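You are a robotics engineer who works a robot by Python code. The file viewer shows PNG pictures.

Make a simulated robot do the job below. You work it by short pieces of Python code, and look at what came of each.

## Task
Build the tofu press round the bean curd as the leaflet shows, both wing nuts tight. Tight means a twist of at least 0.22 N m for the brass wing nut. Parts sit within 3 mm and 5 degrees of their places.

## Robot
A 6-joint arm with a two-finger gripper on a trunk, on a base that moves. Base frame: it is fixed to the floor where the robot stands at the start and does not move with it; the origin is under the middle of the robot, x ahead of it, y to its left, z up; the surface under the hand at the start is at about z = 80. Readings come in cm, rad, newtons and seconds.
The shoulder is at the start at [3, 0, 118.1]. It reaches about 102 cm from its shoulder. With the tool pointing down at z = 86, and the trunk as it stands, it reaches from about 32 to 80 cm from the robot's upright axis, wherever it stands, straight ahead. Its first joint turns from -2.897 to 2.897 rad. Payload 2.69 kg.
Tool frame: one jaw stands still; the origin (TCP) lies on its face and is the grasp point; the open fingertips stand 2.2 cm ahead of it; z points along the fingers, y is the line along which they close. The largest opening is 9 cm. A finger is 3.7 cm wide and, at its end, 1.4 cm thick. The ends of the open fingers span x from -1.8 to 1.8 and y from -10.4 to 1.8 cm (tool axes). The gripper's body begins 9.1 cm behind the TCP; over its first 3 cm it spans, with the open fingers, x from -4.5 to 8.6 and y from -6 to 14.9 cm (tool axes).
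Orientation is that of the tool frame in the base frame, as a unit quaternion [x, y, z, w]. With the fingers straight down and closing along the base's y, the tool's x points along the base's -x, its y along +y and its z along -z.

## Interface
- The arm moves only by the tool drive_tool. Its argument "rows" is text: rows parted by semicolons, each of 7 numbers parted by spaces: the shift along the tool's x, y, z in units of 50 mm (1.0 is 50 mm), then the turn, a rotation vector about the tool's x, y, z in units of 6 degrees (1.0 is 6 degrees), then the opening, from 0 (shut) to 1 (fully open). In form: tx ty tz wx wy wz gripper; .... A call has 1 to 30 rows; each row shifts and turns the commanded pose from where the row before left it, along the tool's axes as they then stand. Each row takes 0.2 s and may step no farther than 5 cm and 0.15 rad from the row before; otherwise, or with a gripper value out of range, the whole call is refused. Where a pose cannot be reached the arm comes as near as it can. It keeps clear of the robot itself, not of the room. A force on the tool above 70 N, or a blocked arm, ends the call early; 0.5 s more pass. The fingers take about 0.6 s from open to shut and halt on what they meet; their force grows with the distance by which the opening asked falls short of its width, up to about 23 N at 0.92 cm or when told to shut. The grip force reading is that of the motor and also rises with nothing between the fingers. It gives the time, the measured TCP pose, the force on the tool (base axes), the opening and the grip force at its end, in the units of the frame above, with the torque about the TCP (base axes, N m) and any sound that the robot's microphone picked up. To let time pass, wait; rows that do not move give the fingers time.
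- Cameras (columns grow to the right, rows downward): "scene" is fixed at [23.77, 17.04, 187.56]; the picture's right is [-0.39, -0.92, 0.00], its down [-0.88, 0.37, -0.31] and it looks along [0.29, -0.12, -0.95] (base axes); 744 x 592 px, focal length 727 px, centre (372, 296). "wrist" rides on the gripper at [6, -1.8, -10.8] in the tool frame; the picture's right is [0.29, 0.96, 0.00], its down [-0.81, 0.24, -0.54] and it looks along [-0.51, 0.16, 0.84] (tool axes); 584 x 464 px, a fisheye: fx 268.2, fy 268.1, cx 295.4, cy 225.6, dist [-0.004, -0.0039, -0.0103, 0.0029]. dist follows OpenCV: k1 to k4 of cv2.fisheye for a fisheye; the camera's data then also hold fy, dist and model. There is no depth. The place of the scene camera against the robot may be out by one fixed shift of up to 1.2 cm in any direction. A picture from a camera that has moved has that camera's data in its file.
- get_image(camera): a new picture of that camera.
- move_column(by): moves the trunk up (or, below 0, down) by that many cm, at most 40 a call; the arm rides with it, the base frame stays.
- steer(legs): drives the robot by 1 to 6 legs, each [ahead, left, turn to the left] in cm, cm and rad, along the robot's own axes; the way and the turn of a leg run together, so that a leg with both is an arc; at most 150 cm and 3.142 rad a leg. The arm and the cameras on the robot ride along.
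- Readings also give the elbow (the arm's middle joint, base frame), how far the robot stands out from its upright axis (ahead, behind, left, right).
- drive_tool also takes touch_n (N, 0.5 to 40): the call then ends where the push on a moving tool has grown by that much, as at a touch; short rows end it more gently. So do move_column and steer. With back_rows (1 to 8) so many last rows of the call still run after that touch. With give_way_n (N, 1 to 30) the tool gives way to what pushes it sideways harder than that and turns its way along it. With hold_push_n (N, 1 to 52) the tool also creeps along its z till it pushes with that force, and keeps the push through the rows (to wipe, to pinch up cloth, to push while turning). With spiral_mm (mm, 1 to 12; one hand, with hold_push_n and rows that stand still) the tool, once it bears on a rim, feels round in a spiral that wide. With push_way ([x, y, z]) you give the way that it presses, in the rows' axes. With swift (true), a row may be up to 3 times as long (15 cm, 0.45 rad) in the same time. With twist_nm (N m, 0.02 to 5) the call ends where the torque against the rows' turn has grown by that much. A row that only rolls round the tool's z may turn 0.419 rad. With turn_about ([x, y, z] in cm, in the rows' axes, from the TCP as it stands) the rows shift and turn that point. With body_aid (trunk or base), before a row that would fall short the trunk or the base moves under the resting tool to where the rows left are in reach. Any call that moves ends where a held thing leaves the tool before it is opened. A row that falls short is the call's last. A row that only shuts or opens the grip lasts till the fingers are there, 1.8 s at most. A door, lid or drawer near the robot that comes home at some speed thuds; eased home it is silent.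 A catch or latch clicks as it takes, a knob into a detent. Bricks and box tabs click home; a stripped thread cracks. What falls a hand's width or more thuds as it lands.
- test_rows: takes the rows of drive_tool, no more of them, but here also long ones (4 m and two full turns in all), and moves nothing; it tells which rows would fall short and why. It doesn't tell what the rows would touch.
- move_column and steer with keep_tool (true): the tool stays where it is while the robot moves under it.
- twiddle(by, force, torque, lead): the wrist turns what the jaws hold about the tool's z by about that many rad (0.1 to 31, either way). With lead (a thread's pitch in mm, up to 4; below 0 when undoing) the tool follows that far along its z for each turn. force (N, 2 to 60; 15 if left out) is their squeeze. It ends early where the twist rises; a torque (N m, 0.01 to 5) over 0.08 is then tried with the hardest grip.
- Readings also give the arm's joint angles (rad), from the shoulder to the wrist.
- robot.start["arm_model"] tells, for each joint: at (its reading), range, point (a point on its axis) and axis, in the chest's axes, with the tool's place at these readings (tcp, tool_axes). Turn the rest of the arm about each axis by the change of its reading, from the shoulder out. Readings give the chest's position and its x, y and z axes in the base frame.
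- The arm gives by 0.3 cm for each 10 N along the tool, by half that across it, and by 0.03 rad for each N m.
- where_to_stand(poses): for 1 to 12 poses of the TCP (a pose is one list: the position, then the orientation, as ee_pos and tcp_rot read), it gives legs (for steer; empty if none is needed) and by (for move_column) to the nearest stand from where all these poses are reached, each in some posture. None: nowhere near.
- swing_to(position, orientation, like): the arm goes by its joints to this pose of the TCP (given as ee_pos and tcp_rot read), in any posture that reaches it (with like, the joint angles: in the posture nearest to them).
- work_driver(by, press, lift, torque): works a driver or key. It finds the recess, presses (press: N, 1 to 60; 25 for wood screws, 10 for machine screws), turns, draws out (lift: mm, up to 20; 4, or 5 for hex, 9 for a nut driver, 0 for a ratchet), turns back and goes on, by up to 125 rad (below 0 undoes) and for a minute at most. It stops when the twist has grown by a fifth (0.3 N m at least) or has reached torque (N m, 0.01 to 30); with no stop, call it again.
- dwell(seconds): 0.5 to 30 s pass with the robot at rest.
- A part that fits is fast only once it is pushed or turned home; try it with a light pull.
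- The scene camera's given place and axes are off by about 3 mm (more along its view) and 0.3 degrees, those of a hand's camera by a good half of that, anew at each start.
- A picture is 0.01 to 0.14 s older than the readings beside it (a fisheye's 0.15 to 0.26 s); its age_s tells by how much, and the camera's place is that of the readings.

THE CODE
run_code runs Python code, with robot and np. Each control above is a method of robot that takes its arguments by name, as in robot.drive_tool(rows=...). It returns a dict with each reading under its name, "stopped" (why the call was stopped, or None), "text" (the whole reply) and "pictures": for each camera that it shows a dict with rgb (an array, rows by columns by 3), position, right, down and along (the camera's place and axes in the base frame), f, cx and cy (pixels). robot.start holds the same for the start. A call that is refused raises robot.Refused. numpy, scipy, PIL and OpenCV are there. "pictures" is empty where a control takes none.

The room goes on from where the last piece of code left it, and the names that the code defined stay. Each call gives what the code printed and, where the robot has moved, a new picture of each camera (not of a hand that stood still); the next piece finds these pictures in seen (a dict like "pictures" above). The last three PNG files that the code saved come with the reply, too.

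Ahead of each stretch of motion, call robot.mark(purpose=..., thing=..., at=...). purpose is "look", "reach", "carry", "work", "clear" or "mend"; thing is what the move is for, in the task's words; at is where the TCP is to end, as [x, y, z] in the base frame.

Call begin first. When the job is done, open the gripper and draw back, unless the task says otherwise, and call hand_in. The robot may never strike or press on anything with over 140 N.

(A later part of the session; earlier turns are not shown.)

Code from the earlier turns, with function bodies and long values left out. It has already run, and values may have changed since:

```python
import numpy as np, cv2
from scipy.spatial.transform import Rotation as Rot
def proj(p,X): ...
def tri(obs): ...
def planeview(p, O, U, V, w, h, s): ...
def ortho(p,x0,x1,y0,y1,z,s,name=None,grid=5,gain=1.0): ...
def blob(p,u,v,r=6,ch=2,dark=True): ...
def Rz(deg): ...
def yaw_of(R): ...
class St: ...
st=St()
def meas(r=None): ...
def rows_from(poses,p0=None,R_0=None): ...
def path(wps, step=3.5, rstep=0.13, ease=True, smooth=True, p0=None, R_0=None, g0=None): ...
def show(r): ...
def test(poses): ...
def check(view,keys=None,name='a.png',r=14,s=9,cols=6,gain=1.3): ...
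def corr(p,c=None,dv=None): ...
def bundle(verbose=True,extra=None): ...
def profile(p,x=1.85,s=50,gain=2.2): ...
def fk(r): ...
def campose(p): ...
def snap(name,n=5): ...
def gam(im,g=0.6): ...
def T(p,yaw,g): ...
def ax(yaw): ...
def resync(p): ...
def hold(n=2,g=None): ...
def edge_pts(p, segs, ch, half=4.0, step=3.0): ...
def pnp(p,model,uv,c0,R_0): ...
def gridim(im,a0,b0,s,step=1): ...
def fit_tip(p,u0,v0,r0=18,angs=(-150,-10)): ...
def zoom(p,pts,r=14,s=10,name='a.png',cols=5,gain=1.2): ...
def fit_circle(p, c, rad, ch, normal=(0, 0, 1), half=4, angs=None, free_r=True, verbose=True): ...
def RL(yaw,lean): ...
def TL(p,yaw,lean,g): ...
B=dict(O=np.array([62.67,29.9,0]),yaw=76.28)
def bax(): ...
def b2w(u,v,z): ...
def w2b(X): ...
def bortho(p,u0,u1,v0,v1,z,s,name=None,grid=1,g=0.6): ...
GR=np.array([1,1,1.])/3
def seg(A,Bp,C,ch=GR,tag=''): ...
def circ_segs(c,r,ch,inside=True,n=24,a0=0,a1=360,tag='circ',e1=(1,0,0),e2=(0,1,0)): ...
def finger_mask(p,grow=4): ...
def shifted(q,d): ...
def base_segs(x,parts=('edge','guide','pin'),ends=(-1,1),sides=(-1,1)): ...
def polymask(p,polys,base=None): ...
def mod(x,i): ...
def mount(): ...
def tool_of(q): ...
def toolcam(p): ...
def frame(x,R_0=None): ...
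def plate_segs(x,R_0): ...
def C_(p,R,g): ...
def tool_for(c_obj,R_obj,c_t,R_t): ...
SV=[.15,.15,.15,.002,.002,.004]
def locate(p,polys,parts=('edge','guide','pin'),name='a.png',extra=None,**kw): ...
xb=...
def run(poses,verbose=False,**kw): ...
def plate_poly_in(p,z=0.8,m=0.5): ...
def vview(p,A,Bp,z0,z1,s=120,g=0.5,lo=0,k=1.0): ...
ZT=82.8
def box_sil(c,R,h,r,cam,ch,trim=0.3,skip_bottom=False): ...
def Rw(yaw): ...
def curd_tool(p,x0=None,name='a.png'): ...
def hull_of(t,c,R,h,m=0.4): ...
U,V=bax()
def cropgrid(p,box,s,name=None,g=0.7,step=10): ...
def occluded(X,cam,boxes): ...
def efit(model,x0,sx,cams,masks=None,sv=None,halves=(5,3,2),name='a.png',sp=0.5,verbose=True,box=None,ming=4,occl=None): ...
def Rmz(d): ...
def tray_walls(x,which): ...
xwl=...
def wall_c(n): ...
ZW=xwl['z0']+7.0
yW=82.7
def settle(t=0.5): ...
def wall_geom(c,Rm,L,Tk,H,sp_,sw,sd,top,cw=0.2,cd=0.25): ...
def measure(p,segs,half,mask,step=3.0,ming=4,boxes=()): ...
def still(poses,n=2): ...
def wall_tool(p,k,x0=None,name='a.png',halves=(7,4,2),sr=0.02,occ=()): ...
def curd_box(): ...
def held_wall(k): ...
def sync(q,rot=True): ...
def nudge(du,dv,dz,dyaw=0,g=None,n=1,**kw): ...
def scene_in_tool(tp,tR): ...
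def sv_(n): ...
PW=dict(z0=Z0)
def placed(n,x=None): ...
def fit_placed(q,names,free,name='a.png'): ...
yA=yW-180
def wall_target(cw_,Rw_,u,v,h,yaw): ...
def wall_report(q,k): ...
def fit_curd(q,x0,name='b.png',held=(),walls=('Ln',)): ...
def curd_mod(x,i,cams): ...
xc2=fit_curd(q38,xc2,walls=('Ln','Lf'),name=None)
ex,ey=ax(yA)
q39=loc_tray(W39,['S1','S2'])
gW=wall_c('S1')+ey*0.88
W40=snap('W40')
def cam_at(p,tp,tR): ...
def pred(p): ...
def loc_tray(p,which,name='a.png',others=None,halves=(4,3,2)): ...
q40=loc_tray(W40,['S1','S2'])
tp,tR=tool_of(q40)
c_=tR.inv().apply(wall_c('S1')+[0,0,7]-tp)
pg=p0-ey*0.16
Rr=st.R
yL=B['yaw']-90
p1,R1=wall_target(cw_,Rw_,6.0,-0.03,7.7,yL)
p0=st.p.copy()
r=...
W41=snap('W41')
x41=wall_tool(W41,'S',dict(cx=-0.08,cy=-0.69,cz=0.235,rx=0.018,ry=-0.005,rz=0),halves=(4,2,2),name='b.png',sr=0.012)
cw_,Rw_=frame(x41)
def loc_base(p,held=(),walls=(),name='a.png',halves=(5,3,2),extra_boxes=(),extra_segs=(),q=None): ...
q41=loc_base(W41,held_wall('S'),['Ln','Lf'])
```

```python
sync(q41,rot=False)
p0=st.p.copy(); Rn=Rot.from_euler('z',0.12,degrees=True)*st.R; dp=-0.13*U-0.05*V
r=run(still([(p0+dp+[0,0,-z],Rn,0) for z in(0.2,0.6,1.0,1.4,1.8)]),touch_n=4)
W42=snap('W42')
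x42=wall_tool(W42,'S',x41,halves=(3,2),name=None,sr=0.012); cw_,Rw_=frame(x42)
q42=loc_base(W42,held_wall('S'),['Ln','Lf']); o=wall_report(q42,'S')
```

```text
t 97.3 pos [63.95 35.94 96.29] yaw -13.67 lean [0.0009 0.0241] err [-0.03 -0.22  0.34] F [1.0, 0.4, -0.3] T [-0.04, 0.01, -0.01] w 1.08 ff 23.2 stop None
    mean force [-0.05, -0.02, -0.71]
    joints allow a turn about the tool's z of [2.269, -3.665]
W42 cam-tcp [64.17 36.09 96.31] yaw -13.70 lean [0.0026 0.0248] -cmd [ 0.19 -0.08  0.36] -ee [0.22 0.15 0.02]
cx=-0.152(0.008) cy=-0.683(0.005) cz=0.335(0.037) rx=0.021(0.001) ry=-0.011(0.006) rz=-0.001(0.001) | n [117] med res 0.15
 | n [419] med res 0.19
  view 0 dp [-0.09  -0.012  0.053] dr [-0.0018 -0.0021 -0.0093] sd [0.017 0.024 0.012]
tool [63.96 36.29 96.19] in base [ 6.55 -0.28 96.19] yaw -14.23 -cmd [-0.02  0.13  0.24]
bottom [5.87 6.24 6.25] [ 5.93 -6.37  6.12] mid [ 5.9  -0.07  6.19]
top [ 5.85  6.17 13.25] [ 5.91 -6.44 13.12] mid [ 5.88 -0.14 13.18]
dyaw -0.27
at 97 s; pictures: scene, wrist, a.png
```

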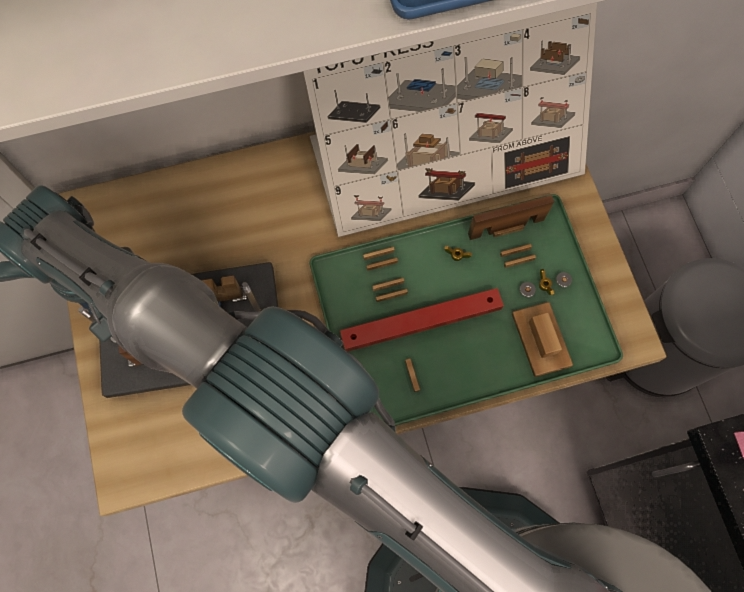

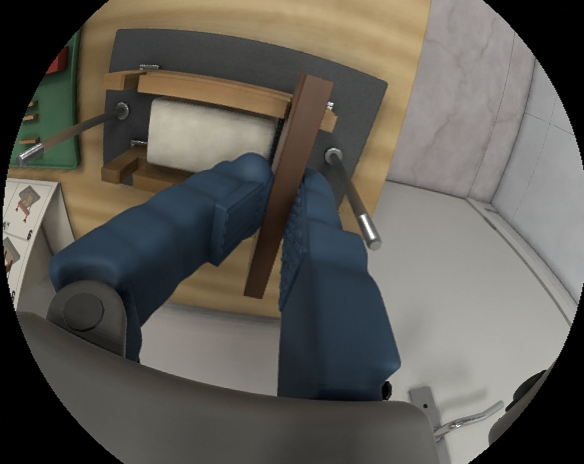

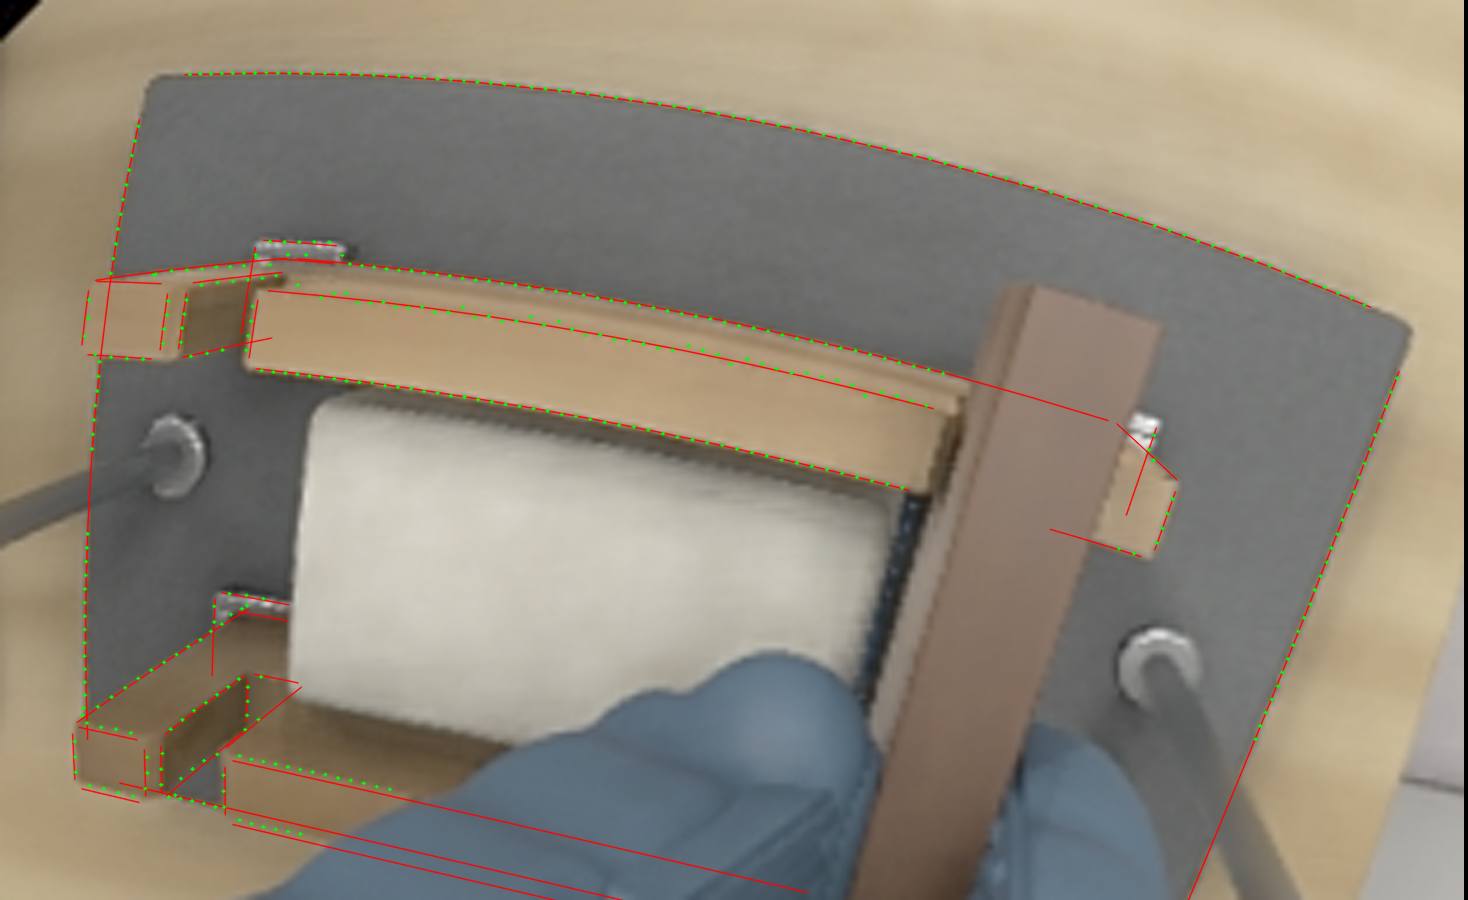

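```python
r=nudge(0.06,0.06,-2.4,0.1,n=5,touch_n=4)
W43=snap('W43')
x43=wall_tool(W43,'S',x42,halves=(3,2),name=None,sr=0.012); cw_,Rw_=frame(x43)
sync(q42,rot=False) if False else None
q43=loc_base(W43,held_wall('S'),['Ln','Lf']); o=wall_report(q43,'S')
```

```text
t 98.9 pos [63.88 35.82 93.83] yaw -13.67 lean [0.0009 0.0241] err [-0.17 -0.39  0.28] F [0.9, 0.0, -0.4] T [0.03, 0.0, 0.03] w 1.08 ff 23.1 stop None
    mean force [0.15, 0.0, -1.01]
    joints allow a turn about the tool's z of [2.269, -3.665]
joints [-0.527, 1.026, 0.0, 1.141, 0.026, 0.956, 0.752]
W43 cam-tcp [64.12 36.04 93.88] yaw -13.80 lean [0.002  0.0247] -cmd [ 0.06 -0.16  0.34] -ee [0.24 0.22 0.05]
cx=-0.153(0.008) cy=-0.679(0.005) cz=0.328(0.032) rx=0.022(0.002) ry=-0.010(0.005) rz=-0.001(0.001) | n [119] med res 0.19
 | n [459] med res 0.18
  view 0 dp [-0.132 -0.045 -0.057] dr [-0.0017 -0.0014  0.0003] sd [0.013 0.02  0.01 ]
tool [63.98 36.37 93.67] in base [ 6.63 -0.28 93.67] yaw -13.78 -cmd [-0.08  0.16  0.12]
bottom [5.98 6.23 3.73] [ 5.95 -6.38  3.63] mid [ 5.97 -0.07  3.68]
top [ 5.97  6.17 10.73] [ 5.94 -6.43 10.63] mid [ 5.96 -0.13 10.68]
dyaw 0.13
at 99 s; pictures: scene, wrist, a.png
```

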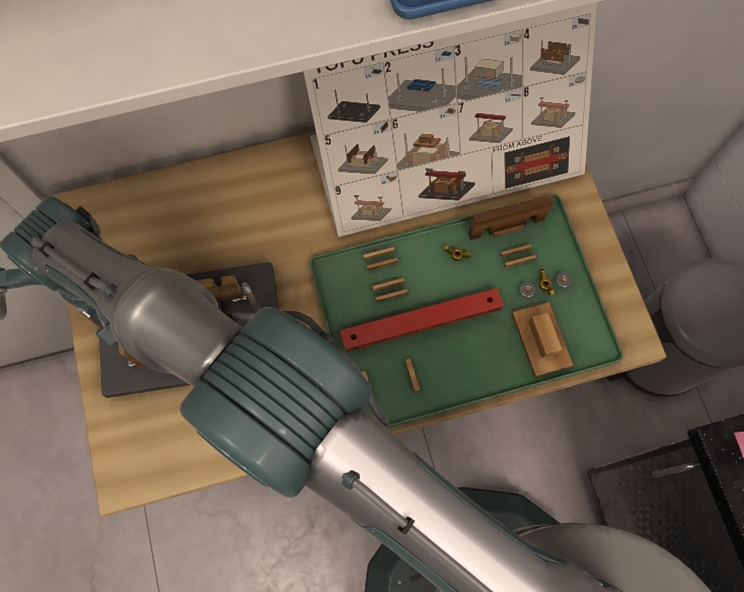

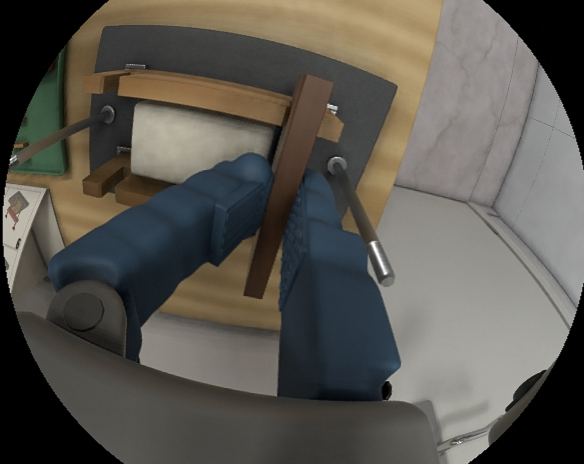

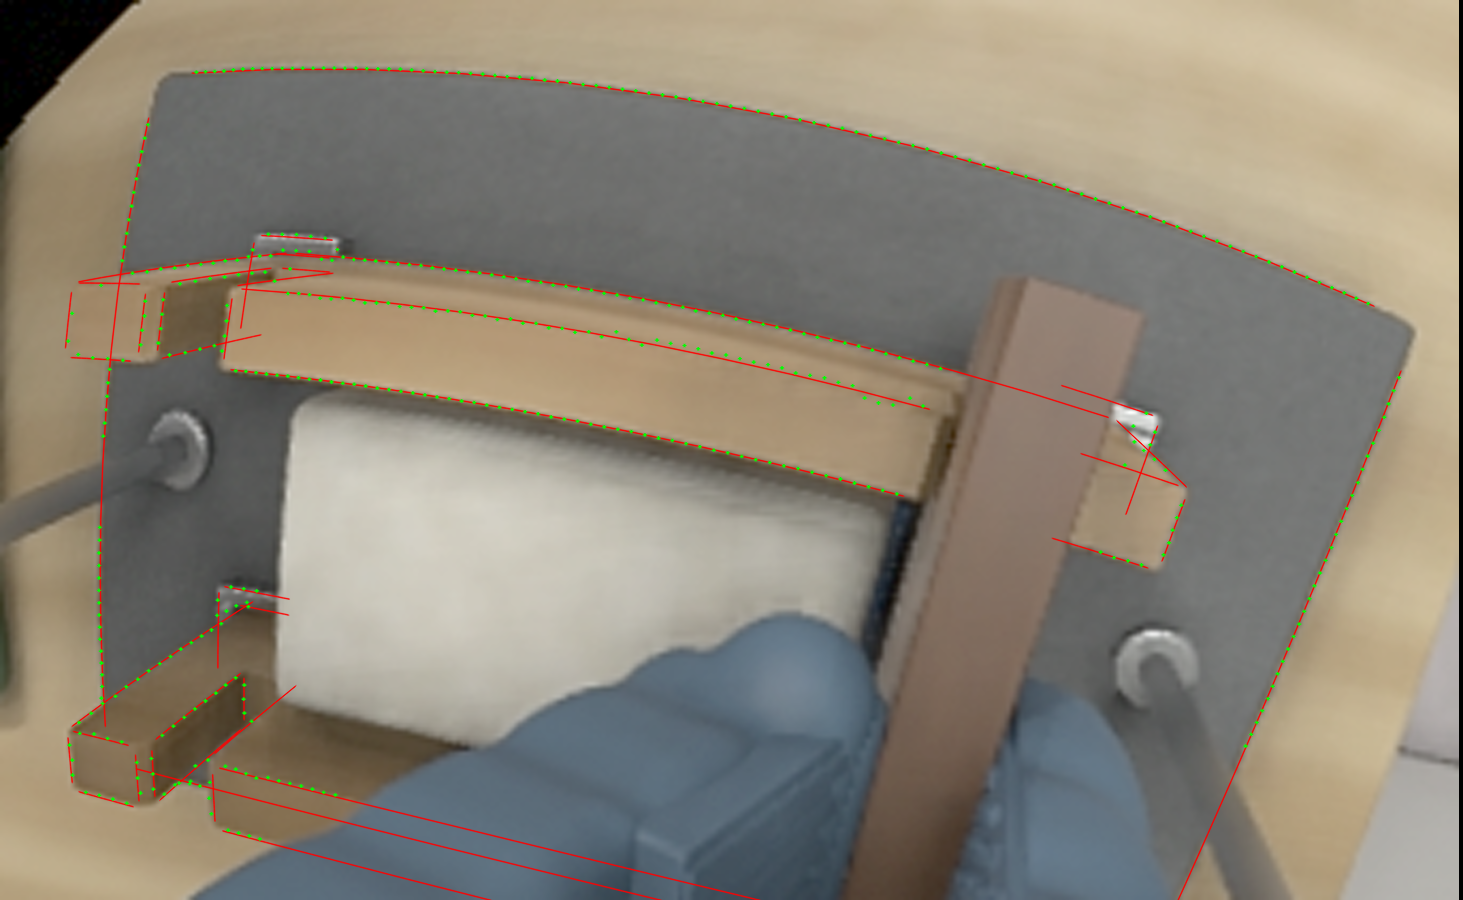

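```python
r=nudge(0.0,0.06,-3.58,0.0,n=9,touch_n=5)
W44=snap('W44')
x44=wall_tool(W44,'S',x43,halves=(3,2),name=None,sr=0.012); cw_,Rw_=frame(x44)
q44=loc_base(W44,held_wall('S'),['Ln','Lf']); o=wall_report(q44,'S')
```

```text
t 101.3 pos [63.95 36.1  90.18] yaw -13.67 lean [0.0033 0.0278] err [-0.16 -0.09  0.21] F [0.3, -0.3, -1.7] T [0.01, -0.02, -0.02] w 1.08 ff 23.0 stop None
    mean force [0.38, 0.1, -0.88]
    joints allow a turn about the tool's z of [2.269, -3.665]
joints [-0.527, 1.08, 0.0, 1.134, 0.026, 0.906, 0.75]
W44 cam-tcp [64.05 36.13 90.35] yaw -13.72 lean [0.0027 0.0255] -cmd [-0.06 -0.06  0.38] -ee [0.1  0.03 0.17]
cx=-0.138(0.009) cy=-0.657(0.005) cz=0.566(0.037) rx=0.024(0.002) ry=-0.051(0.006) rz=0.006(0.001) | n [112] med res 0.21
 | n [536] med res 0.30
  view 0 dp [-0.24  -0.058 -0.054] dr [-0.0005 -0.0086  0.0015] sd [0.009 0.013 0.008]
tool [64.   36.36 90.14] in base [ 6.63 -0.26 90.14] yaw -13.62 -cmd [-0.11  0.16  0.17]
bottom [6.   6.57 0.27] [ 6.02 -6.02 -0.43] mid [ 6.01  0.28 -0.08]
top [5.98 6.18 7.26] [ 6.   -6.41  6.56] mid [ 5.99 -0.11  6.91]
dyaw -0.11
at 101 s; pictures: scene, wrist, a.png
```

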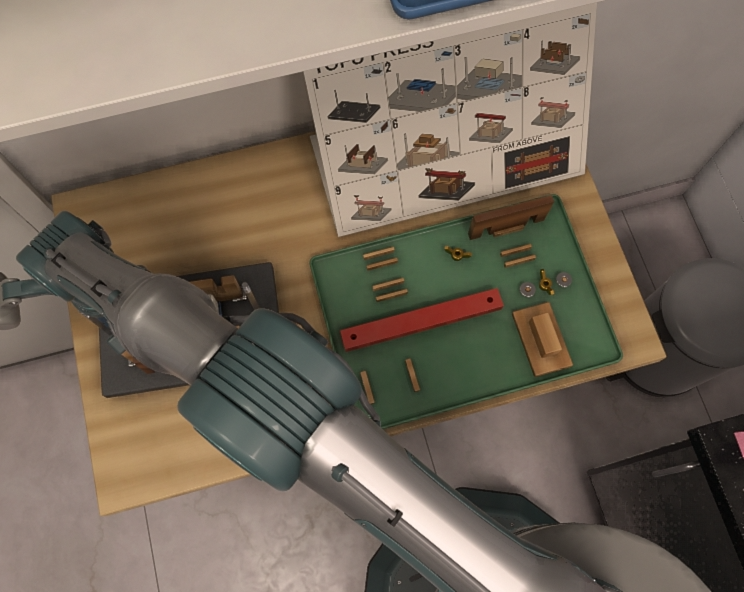

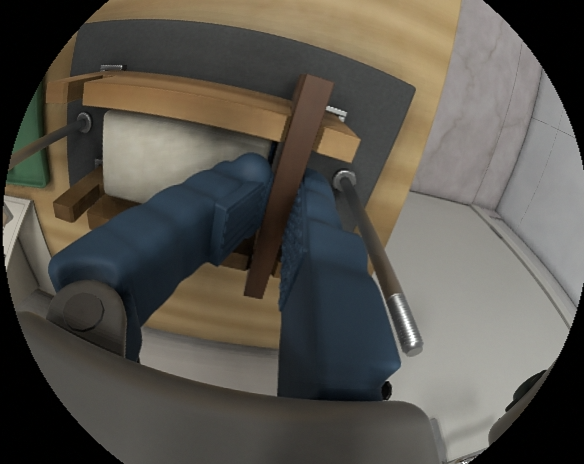

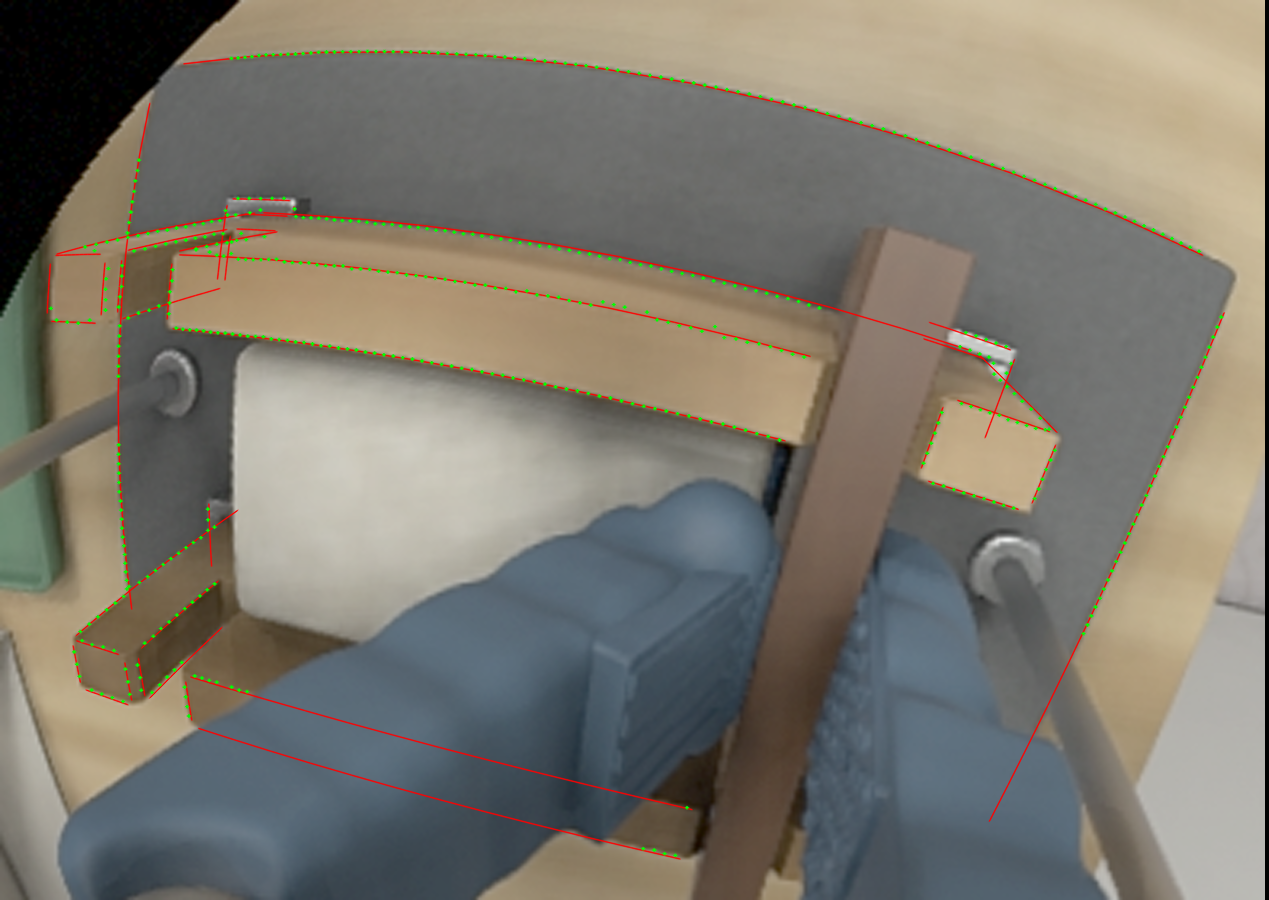

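```python
def release_wall(dirn,thing,rise=3.6):
    p0=st.p.copy(); Rr=st.R; robot.mark(purpose='clear',thing=thing,at=list(map(float,p0+0.4*dirn+[0,0,rise])))
    return run([(p0,Rr,0.185),(p0+0.1*dirn+[0,0,0.1],Rr,0.185),(p0+0.18*dirn+[0,0,0.7],Rr,0.185),(p0+0.25*dirn+[0,0,1.8],Rr,0.28)]+still([(p0+0.3*dirn+[0,0,3.0],Rr,0.28),(p0+0.3*dirn+[0,0,rise],Rr,0.28)],2))
st.d=np.array([-0.11,0.16,0.05])
r=release_wall(U,'short wall (first)')
W45=snap('W45')
PW.update(Slu=6.0,Slv=-0.04,Sla=0,Slh=0,Slt=0)
q45=loc_base(W45,[],['Ln','Lf','Sl'],name=None)
x=fit_placed(q45,['Ln','Lf','Sl'],['Ln','Lf','Sl'])
xc2=fit_curd(q45,xc2,walls=('Ln','Lf','Sl'))
```

```text
t 103.5 pos [63.99 36.17 93.78] yaw -13.67 lean [0.0006 0.0221] err [-0.19 -0.31  0.21] F [-0.2, -0.3, -0.2] T [0.0, 0.01, 0.01] w 2.47 ff 0.1 stop None
    mean force [-0.23, -0.09, 0.0]
    joints allow a turn about the tool's z of [2.269, -3.665]
W45 cam-tcp [64.01 36.16 93.93] yaw -13.74 lean [0.0008 0.0213] -cmd [-0.17 -0.32  0.37] -ee [ 0.02 -0.01  0.15]
 | n [602] med res 0.29
  view 0 dp [-0.03  -0.024  0.112] dr [-0.0047 -0.0032 -0.0003] sd [0.012 0.012 0.01 ]
tool [64.08 36.57 93.75] in base [ 6.85 -0.23 93.75] yaw -13.75 -cmd [-0.11  0.08  0.18]
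Lnu=-0.024(0.008) Lnv=-3.842(0.006) Lna=0.156(0.035) Lnh=-0.046(0.019) Lnt=-0.210(0.056) Lfu=0.007(0.016) Lfv=3.772(0.028) Lfa=0.451(0.089) Lfh=-0.014(0.026) Lft=-0.169(0.246) Slu=5.996(0.072) Slv=-0.084(0.014) Sla=0.248(0.082) Slh=-0.087(0.033) Slt=-0.147(0.594) | n [365] med res 0.16
cx=62.663(0.023) cy=29.962(0.009) yaw=76.291(0.285) | n [48] med res 0.16
curd [ 0.1  -0.02  0.  ] dyaw 0.17
at 104 s; pictures: scene, wrist, a.png, b.png
```

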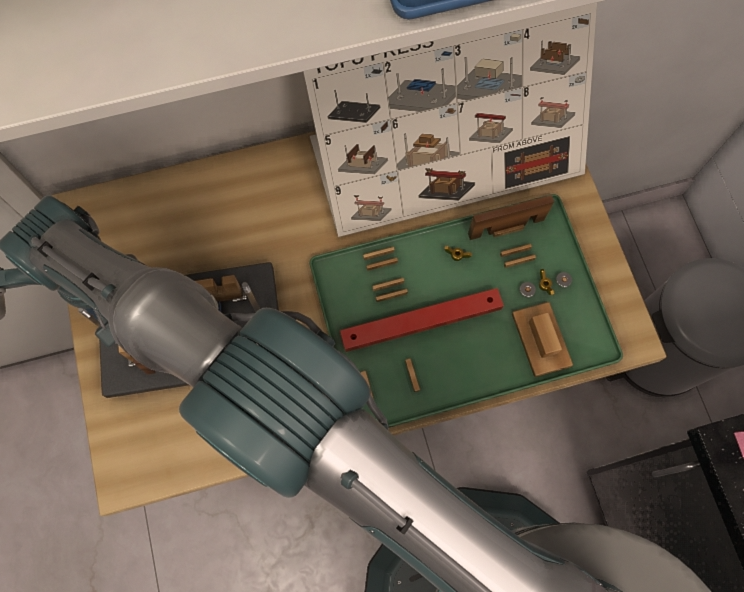

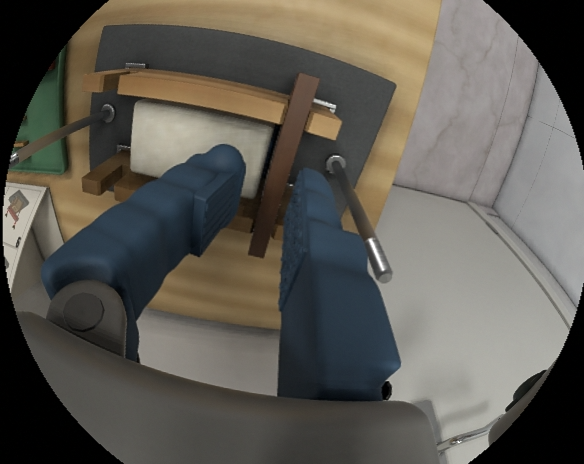

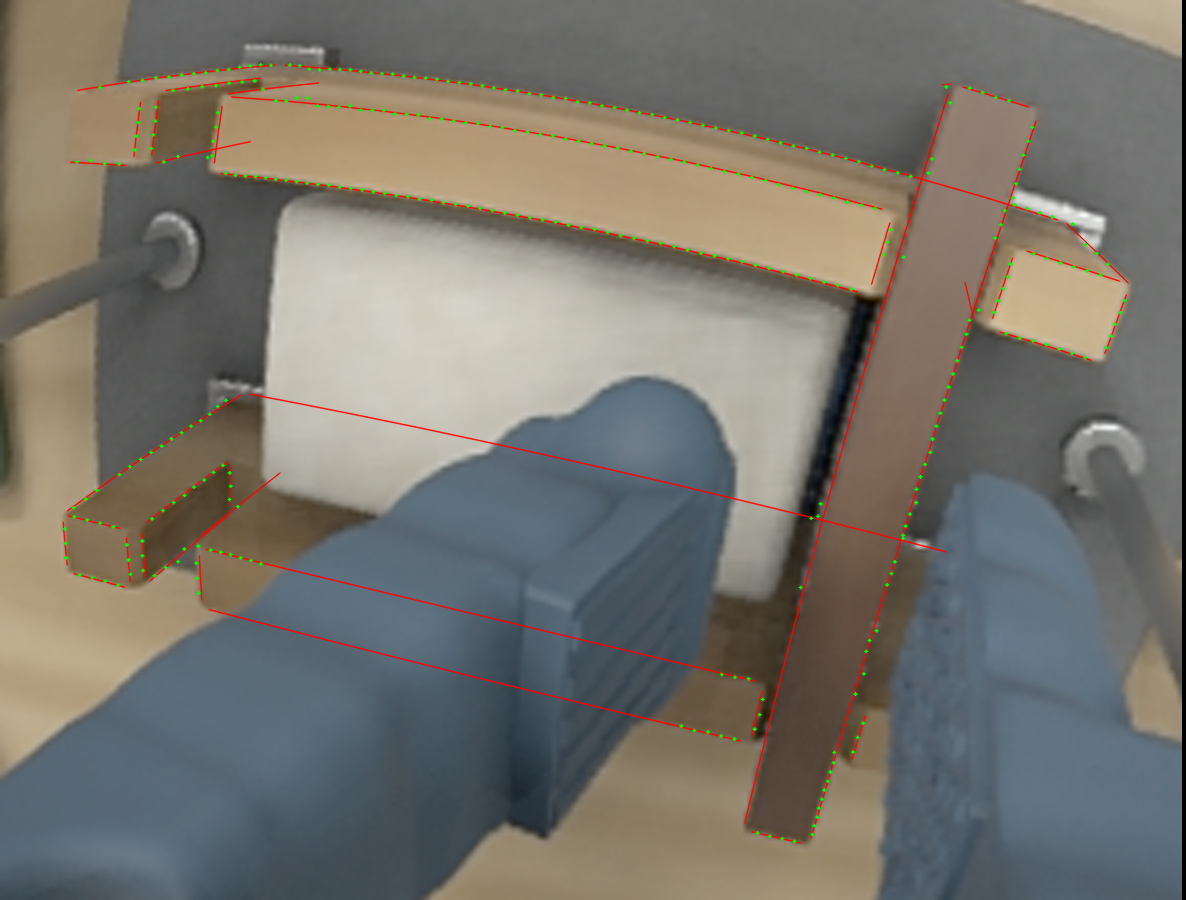

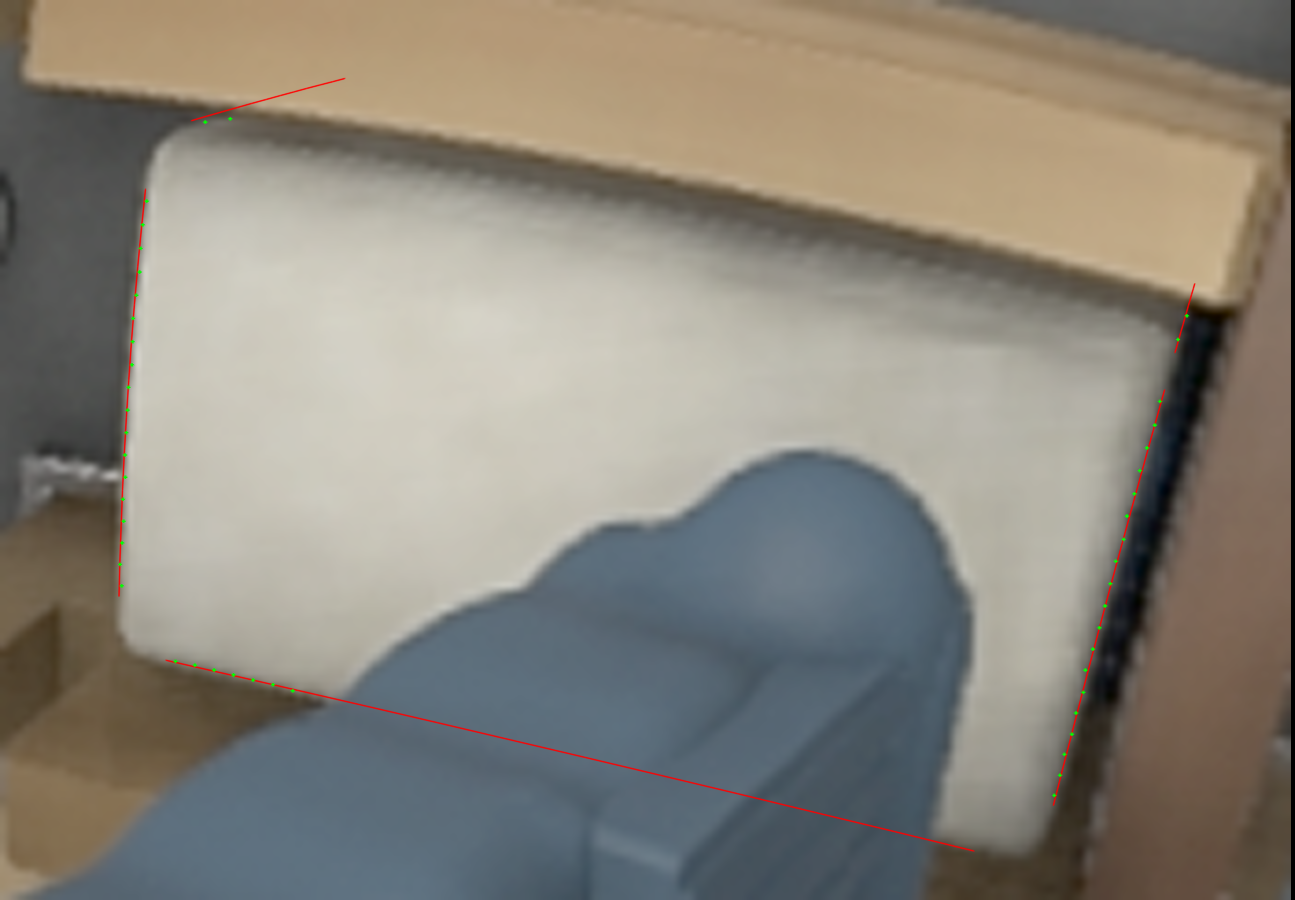

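```python
PW.update(Lnu=-0.03,Lnv=-3.84,Lna=0.15,Lfu=0.01,Lfv=3.78,Lfa=0.3,Slu=5.99,Slv=-0.06,Sla=0.25)
st.d=np.array([-0.05,-0.05,-0.2]); st.dR=Rot.identity()
ex,ey=ax(yW); gW=wall_c('S2')+ey*0.95
robot.mark(purpose='reach',thing='short wall (second)',at=[float(gW[0]),float(gW[1]),87.5])
r=run(still(path([C_([56,34.5,94.3],Rz(-5),0.28),C_([51,20,94.3],Rz(22),0.28),C_([52.5,0,93.5],Rz(58),0.28),C_([57.6,-19.5,91.6],Rz(yW),0.28),C_([gW[0],gW[1],90.3],Rz(yW),0.28)],step=4.0)))
W46=snap('W46')
q46=loc_tray(W46,['S2'],halves=(6,3,2)); tp,tR=tool_of(q46); print('wall top in tool',tR.inv().apply(wall_c('S2')+[0,0,7]-tp))
```

```text
t 108.7 pos [ 58.3  -22.21  90.26] yaw 82.78 lean [0.0049 0.0096] err [-0.25 -0.24 -0.24] F [-1.1, -0.1, -0.6] T [-0.01, 0.05, -0.01] w 2.47 ff 0.0 stop None
    mean force [0.15, 0.02, -0.18]
    joints allow a turn about the tool's z of [4.712, -1.047]
W46 cam-tcp [ 58.48 -22.06  90.34] yaw 82.73 lean [0.0054 0.0089] -cmd [-0.07 -0.09 -0.16] -ee [0.18 0.15 0.08]
 | n [90] med res 0.19
  view 0 dp [-0.005  0.025 -0.538] dr [-0.0004 -0.0002  0.001 ] sd [0.026 0.077 0.072]
tool [ 58.5  -22.    89.76] yaw 82.79 -cmd [-0.06 -0.03 -0.74]
wall top in tool [ 0.04328274 -0.9501869   2.49219692]
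at 109 s; pictures: scene, wrist, a.png
```

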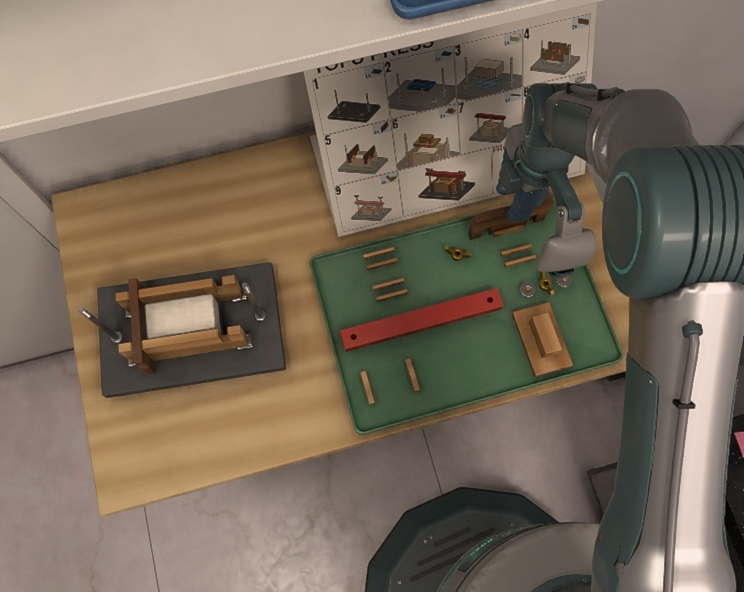

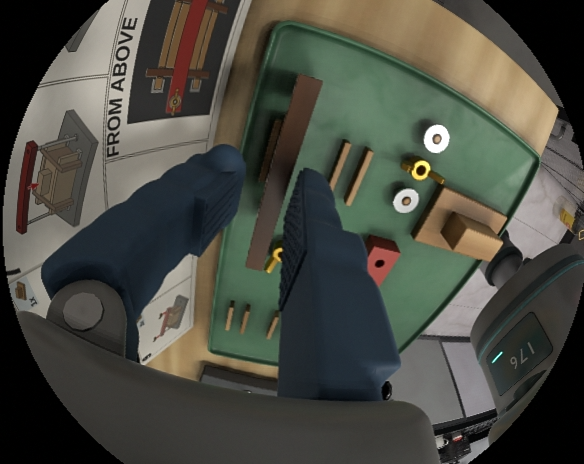

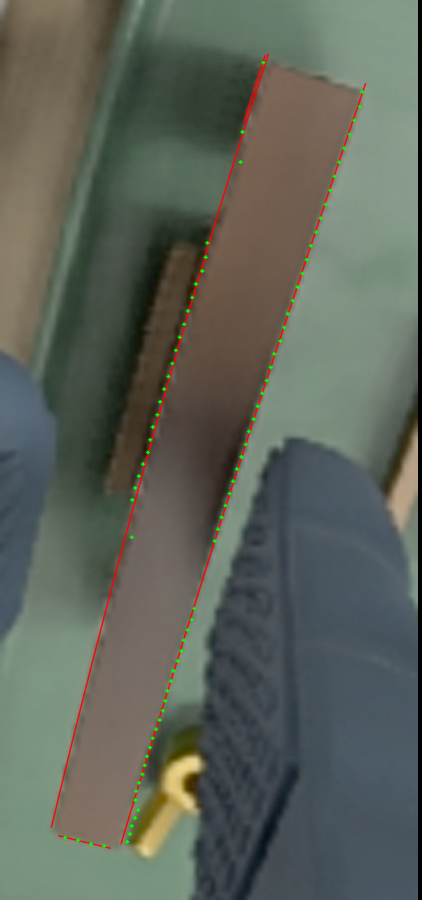

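```python
def top_tool(p,k,x0,name='a.png',halves=(6,3,2),sr=0.003,left=False):
    t=toolcam(p); L=xwl[k+'L']
    def g(x,i):
        c,R=frame(x); P=lambda a,b:c+R.apply([a,b,0])
        S=[seg(P(-L+.2,.6),P(L-.2,.6),c,GR,'any')]+[seg(P(s_*L,-.45),P(s_*L,.45),c,GR,'any') for s_ in(-1,1)]
        if left: S.append(seg(P(-L+.2,-.6),P(L-.2,-.6),c,GR,'any'))
        return S
    x,_=efit(g,x0,dict(cx=.3,cy=.2,cz=.3,rx=1e-4,ry=sr,rz=0.01),[t],halves=halves,ming=8,name=name); return x
Rt=W46['tR']; rv=(Rt.inv()*Rz(yW)).as_rotvec(); print(rv)
x46=top_tool(W46,'S',dict(cx=0.05,cy=-0.95,cz=2.9,rx=rv[0],ry=rv[1],rz=rv[2]))
rv40=(W40['tR'].inv()*Rz(yA)).as_rotvec(); top_tool(W40,'S',dict(cx=-0.08,cy=-0.92,cz=0.23,rx=rv40[0],ry=rv40[1],rz=rv40[2]),name=None)
```

```text
[-0.00421438  0.00951094  0.00050282]
cx=-0.203(0.011) cy=-0.915(0.006) cz=2.779(0.034) rx=-0.004(0.000) ry=0.009(0.003) rz=0.000(0.001) | n [64] med res 0.12
cx=-0.082(0.008) cy=-0.914(0.005) cz=0.272(0.028) rx=0.004(0.000) ry=-0.006(0.003) rz=-0.003(0.001) | n [59] med res 0.12
at 109 s; pictures: a.png
```

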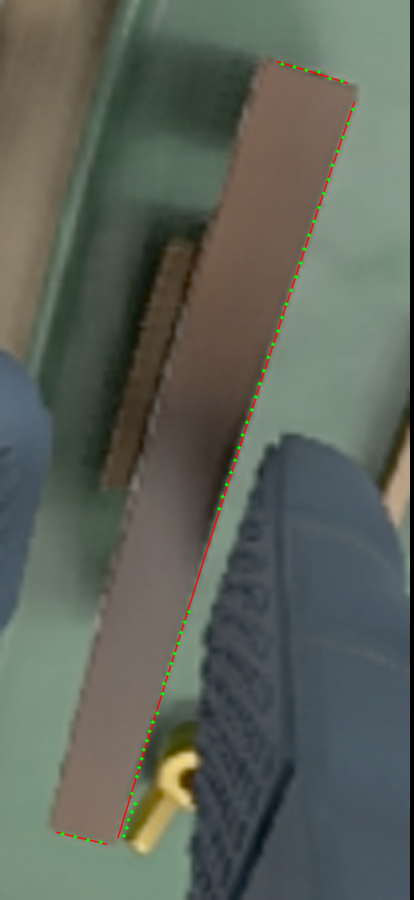

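```python
p0=st.p.copy(); Rr=st.R; pg=p0-ex*0.15-ey*0.04+[0,0,-2.52]
r=run(still(path([(pg,Rr,0.28)],step=1.0)),touch_n=6)
W47=snap('W47'); rv=(W47['tR'].inv()*Rz(yW)).as_rotvec()
x47=top_tool(W47,'S',dict(cx=0,cy=-0.88,cz=0.26,rx=rv[0],ry=rv[1],rz=rv[2]))
```

```text
t 110.3 pos [ 58.37 -22.04  87.68] yaw 82.78 lean [0.0049 0.0096] err [-0.24 -0.21 -0.3 ] F [0.0, 0.5, 0.2] T [-0.01, 0.01, -0.01] w 2.47 ff 0.1 stop None
    mean force [0.14, -0.02, -0.42]
    joints allow a turn about the tool's z of [4.712, -1.047]
W47 cam-tcp [ 58.51 -21.88  87.78] yaw 82.78 lean [0.0034 0.0084] -cmd [-0.11 -0.05 -0.2 ] -ee [0.14 0.16 0.1 ]
cx=0.069(0.008) cy=-0.916(0.005) cz=0.325(0.029) rx=-0.002(0.000) ry=0.009(0.003) rz=0.003(0.001) | n [58] med res 0.09
at 110 s; pictures: scene, wrist, a.png
```

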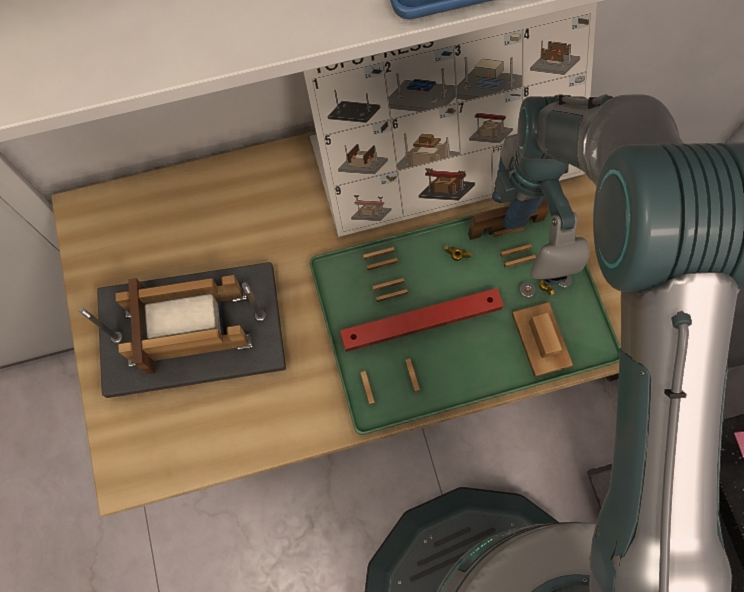

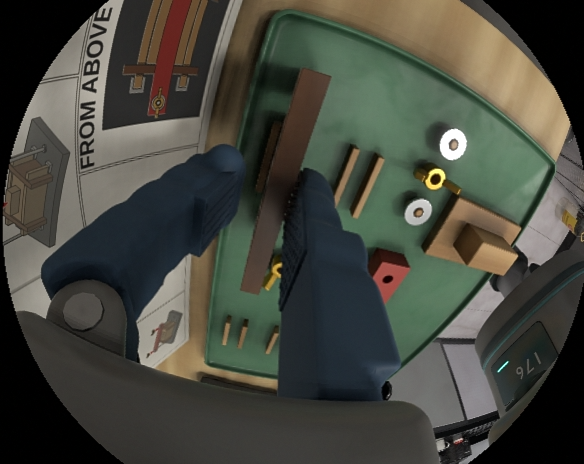

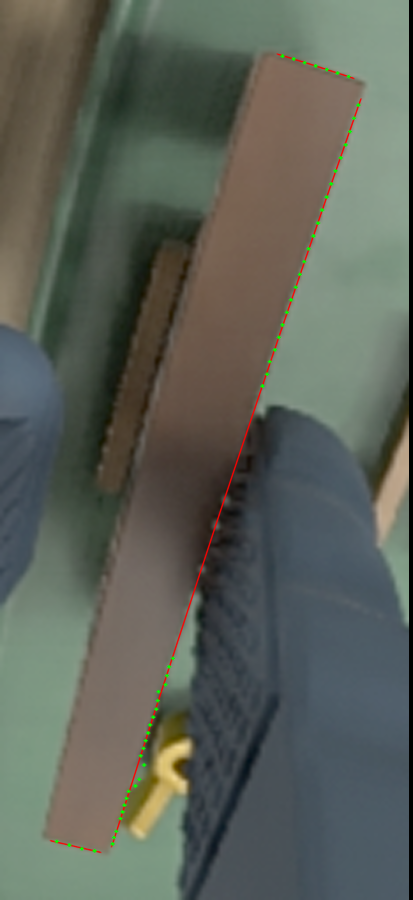

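```python
p0=st.p.copy(); pg=p0-ey*0.16+[0,0,-0.08]; Rr=st.R
r=run([(pg,Rr,0.2),(pg,Rr,0.13),(pg,Rr,0.0),(pg,Rr,0.0)])
assert 0.95<r['grip_width']<1.3 and r['finger_force']>18
cw_=np.array([0.07,-0.68,0.27]); Rw_=Rot.from_rotvec([0.021,0.003,0])
yR=B['yaw']+90
p1,R1=wall_target(cw_,Rw_,-6.0,-0.03,7.6,yR); print(p1)
robot.mark(purpose='carry',thing='short wall (second)',at=[float(p1[0]),float(p1[1]),90.1])
p0=st.p.copy(); st.d=np.array([0.1,0.05,0.0])
ps=still(path([(p0+[0,0,2.6],Rr,0),C_([55.5,-15,94.5],Rz(93),0),C_([50,4,97.5],Rz(122),0),C_([50,20,98.2],Rz(152),0),C_([54,25.2,98.2],R1,0),C_(p1+[-0.6,0.1,0.4],R1,0),C_(p1,R1,0)],step=3.2))
test(ps[:30]); r=run(ps)
W48=snap('W48')
x48=wall_tool(W48,'S',dict(cx=0.07,cy=-0.68,cz=0.27,rx=0.021,ry=0.003,rz=0),halves=(4,2,2),name='b.png',sr=0.01); cw_,Rw_=frame(x48)
q48=loc_base(W48,held_wall('S'),['Ln','Lf','Sl']); o=wall_report(q48,'S')
```

```text
t 111.4 pos [ 58.52 -22.13  87.71] yaw 82.71 lean [0.002  0.0098] err [-0.25 -0.28 -0.19] F [-1.2, -0.6, 0.9] T [0.01, 0.09, -0.01] w 1.09 ff 22.7 stop None
    mean force [-0.55, 0.39, 1.21]
    joints allow a turn about the tool's z of [4.712, -1.047]
[60.96482725 23.40650807 97.53442817]
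every row is in reach
t 116.8 pos [60.47 23.2  97.64] yaw 165.98 lean [-0.0039 -0.0156] err [-0.39 -0.16  0.11] F [-0.4, -0.8, -1.4] T [-0.01, 0.02, 0.0] w 1.09 ff 23.3 stop None
    mean force [0.14, -0.18, -0.75]
    joints allow a turn about the tool's z of [5.411, -0.524]
W48 cam-tcp [60.63 23.24 97.71] yaw 165.85 lean [-0.0034 -0.0144] -cmd [-0.24 -0.12  0.17] -ee [0.16 0.04 0.07]
cx=0.042(0.009) cy=-0.675(0.004) cz=0.323(0.030) rx=0.019(0.001) ry=0.001(0.005) rz=-0.000(0.001) | n [115] med res 0.13
 | n [423] med res 0.16
  view 0 dp [-0.149  0.204  0.194] dr [-0.0037  0.0039  0.0013] sd [0.018 0.023 0.01 ]
tool [60.77 23.56 97.75] in base [-6.57 -0.32 97.75] yaw 165.93 -cmd [-0.09  0.21  0.22]
bottom [-5.88 -6.6   7.78] [-5.92  6.01  7.76] mid [-5.9  -0.29  7.77]
top [-5.88 -6.58 14.78] [-5.92  6.03 14.76] mid [-5.9  -0.28 14.77]
dyaw -0.18
at 117 s; pictures: scene, wrist, b.png, a.png
```

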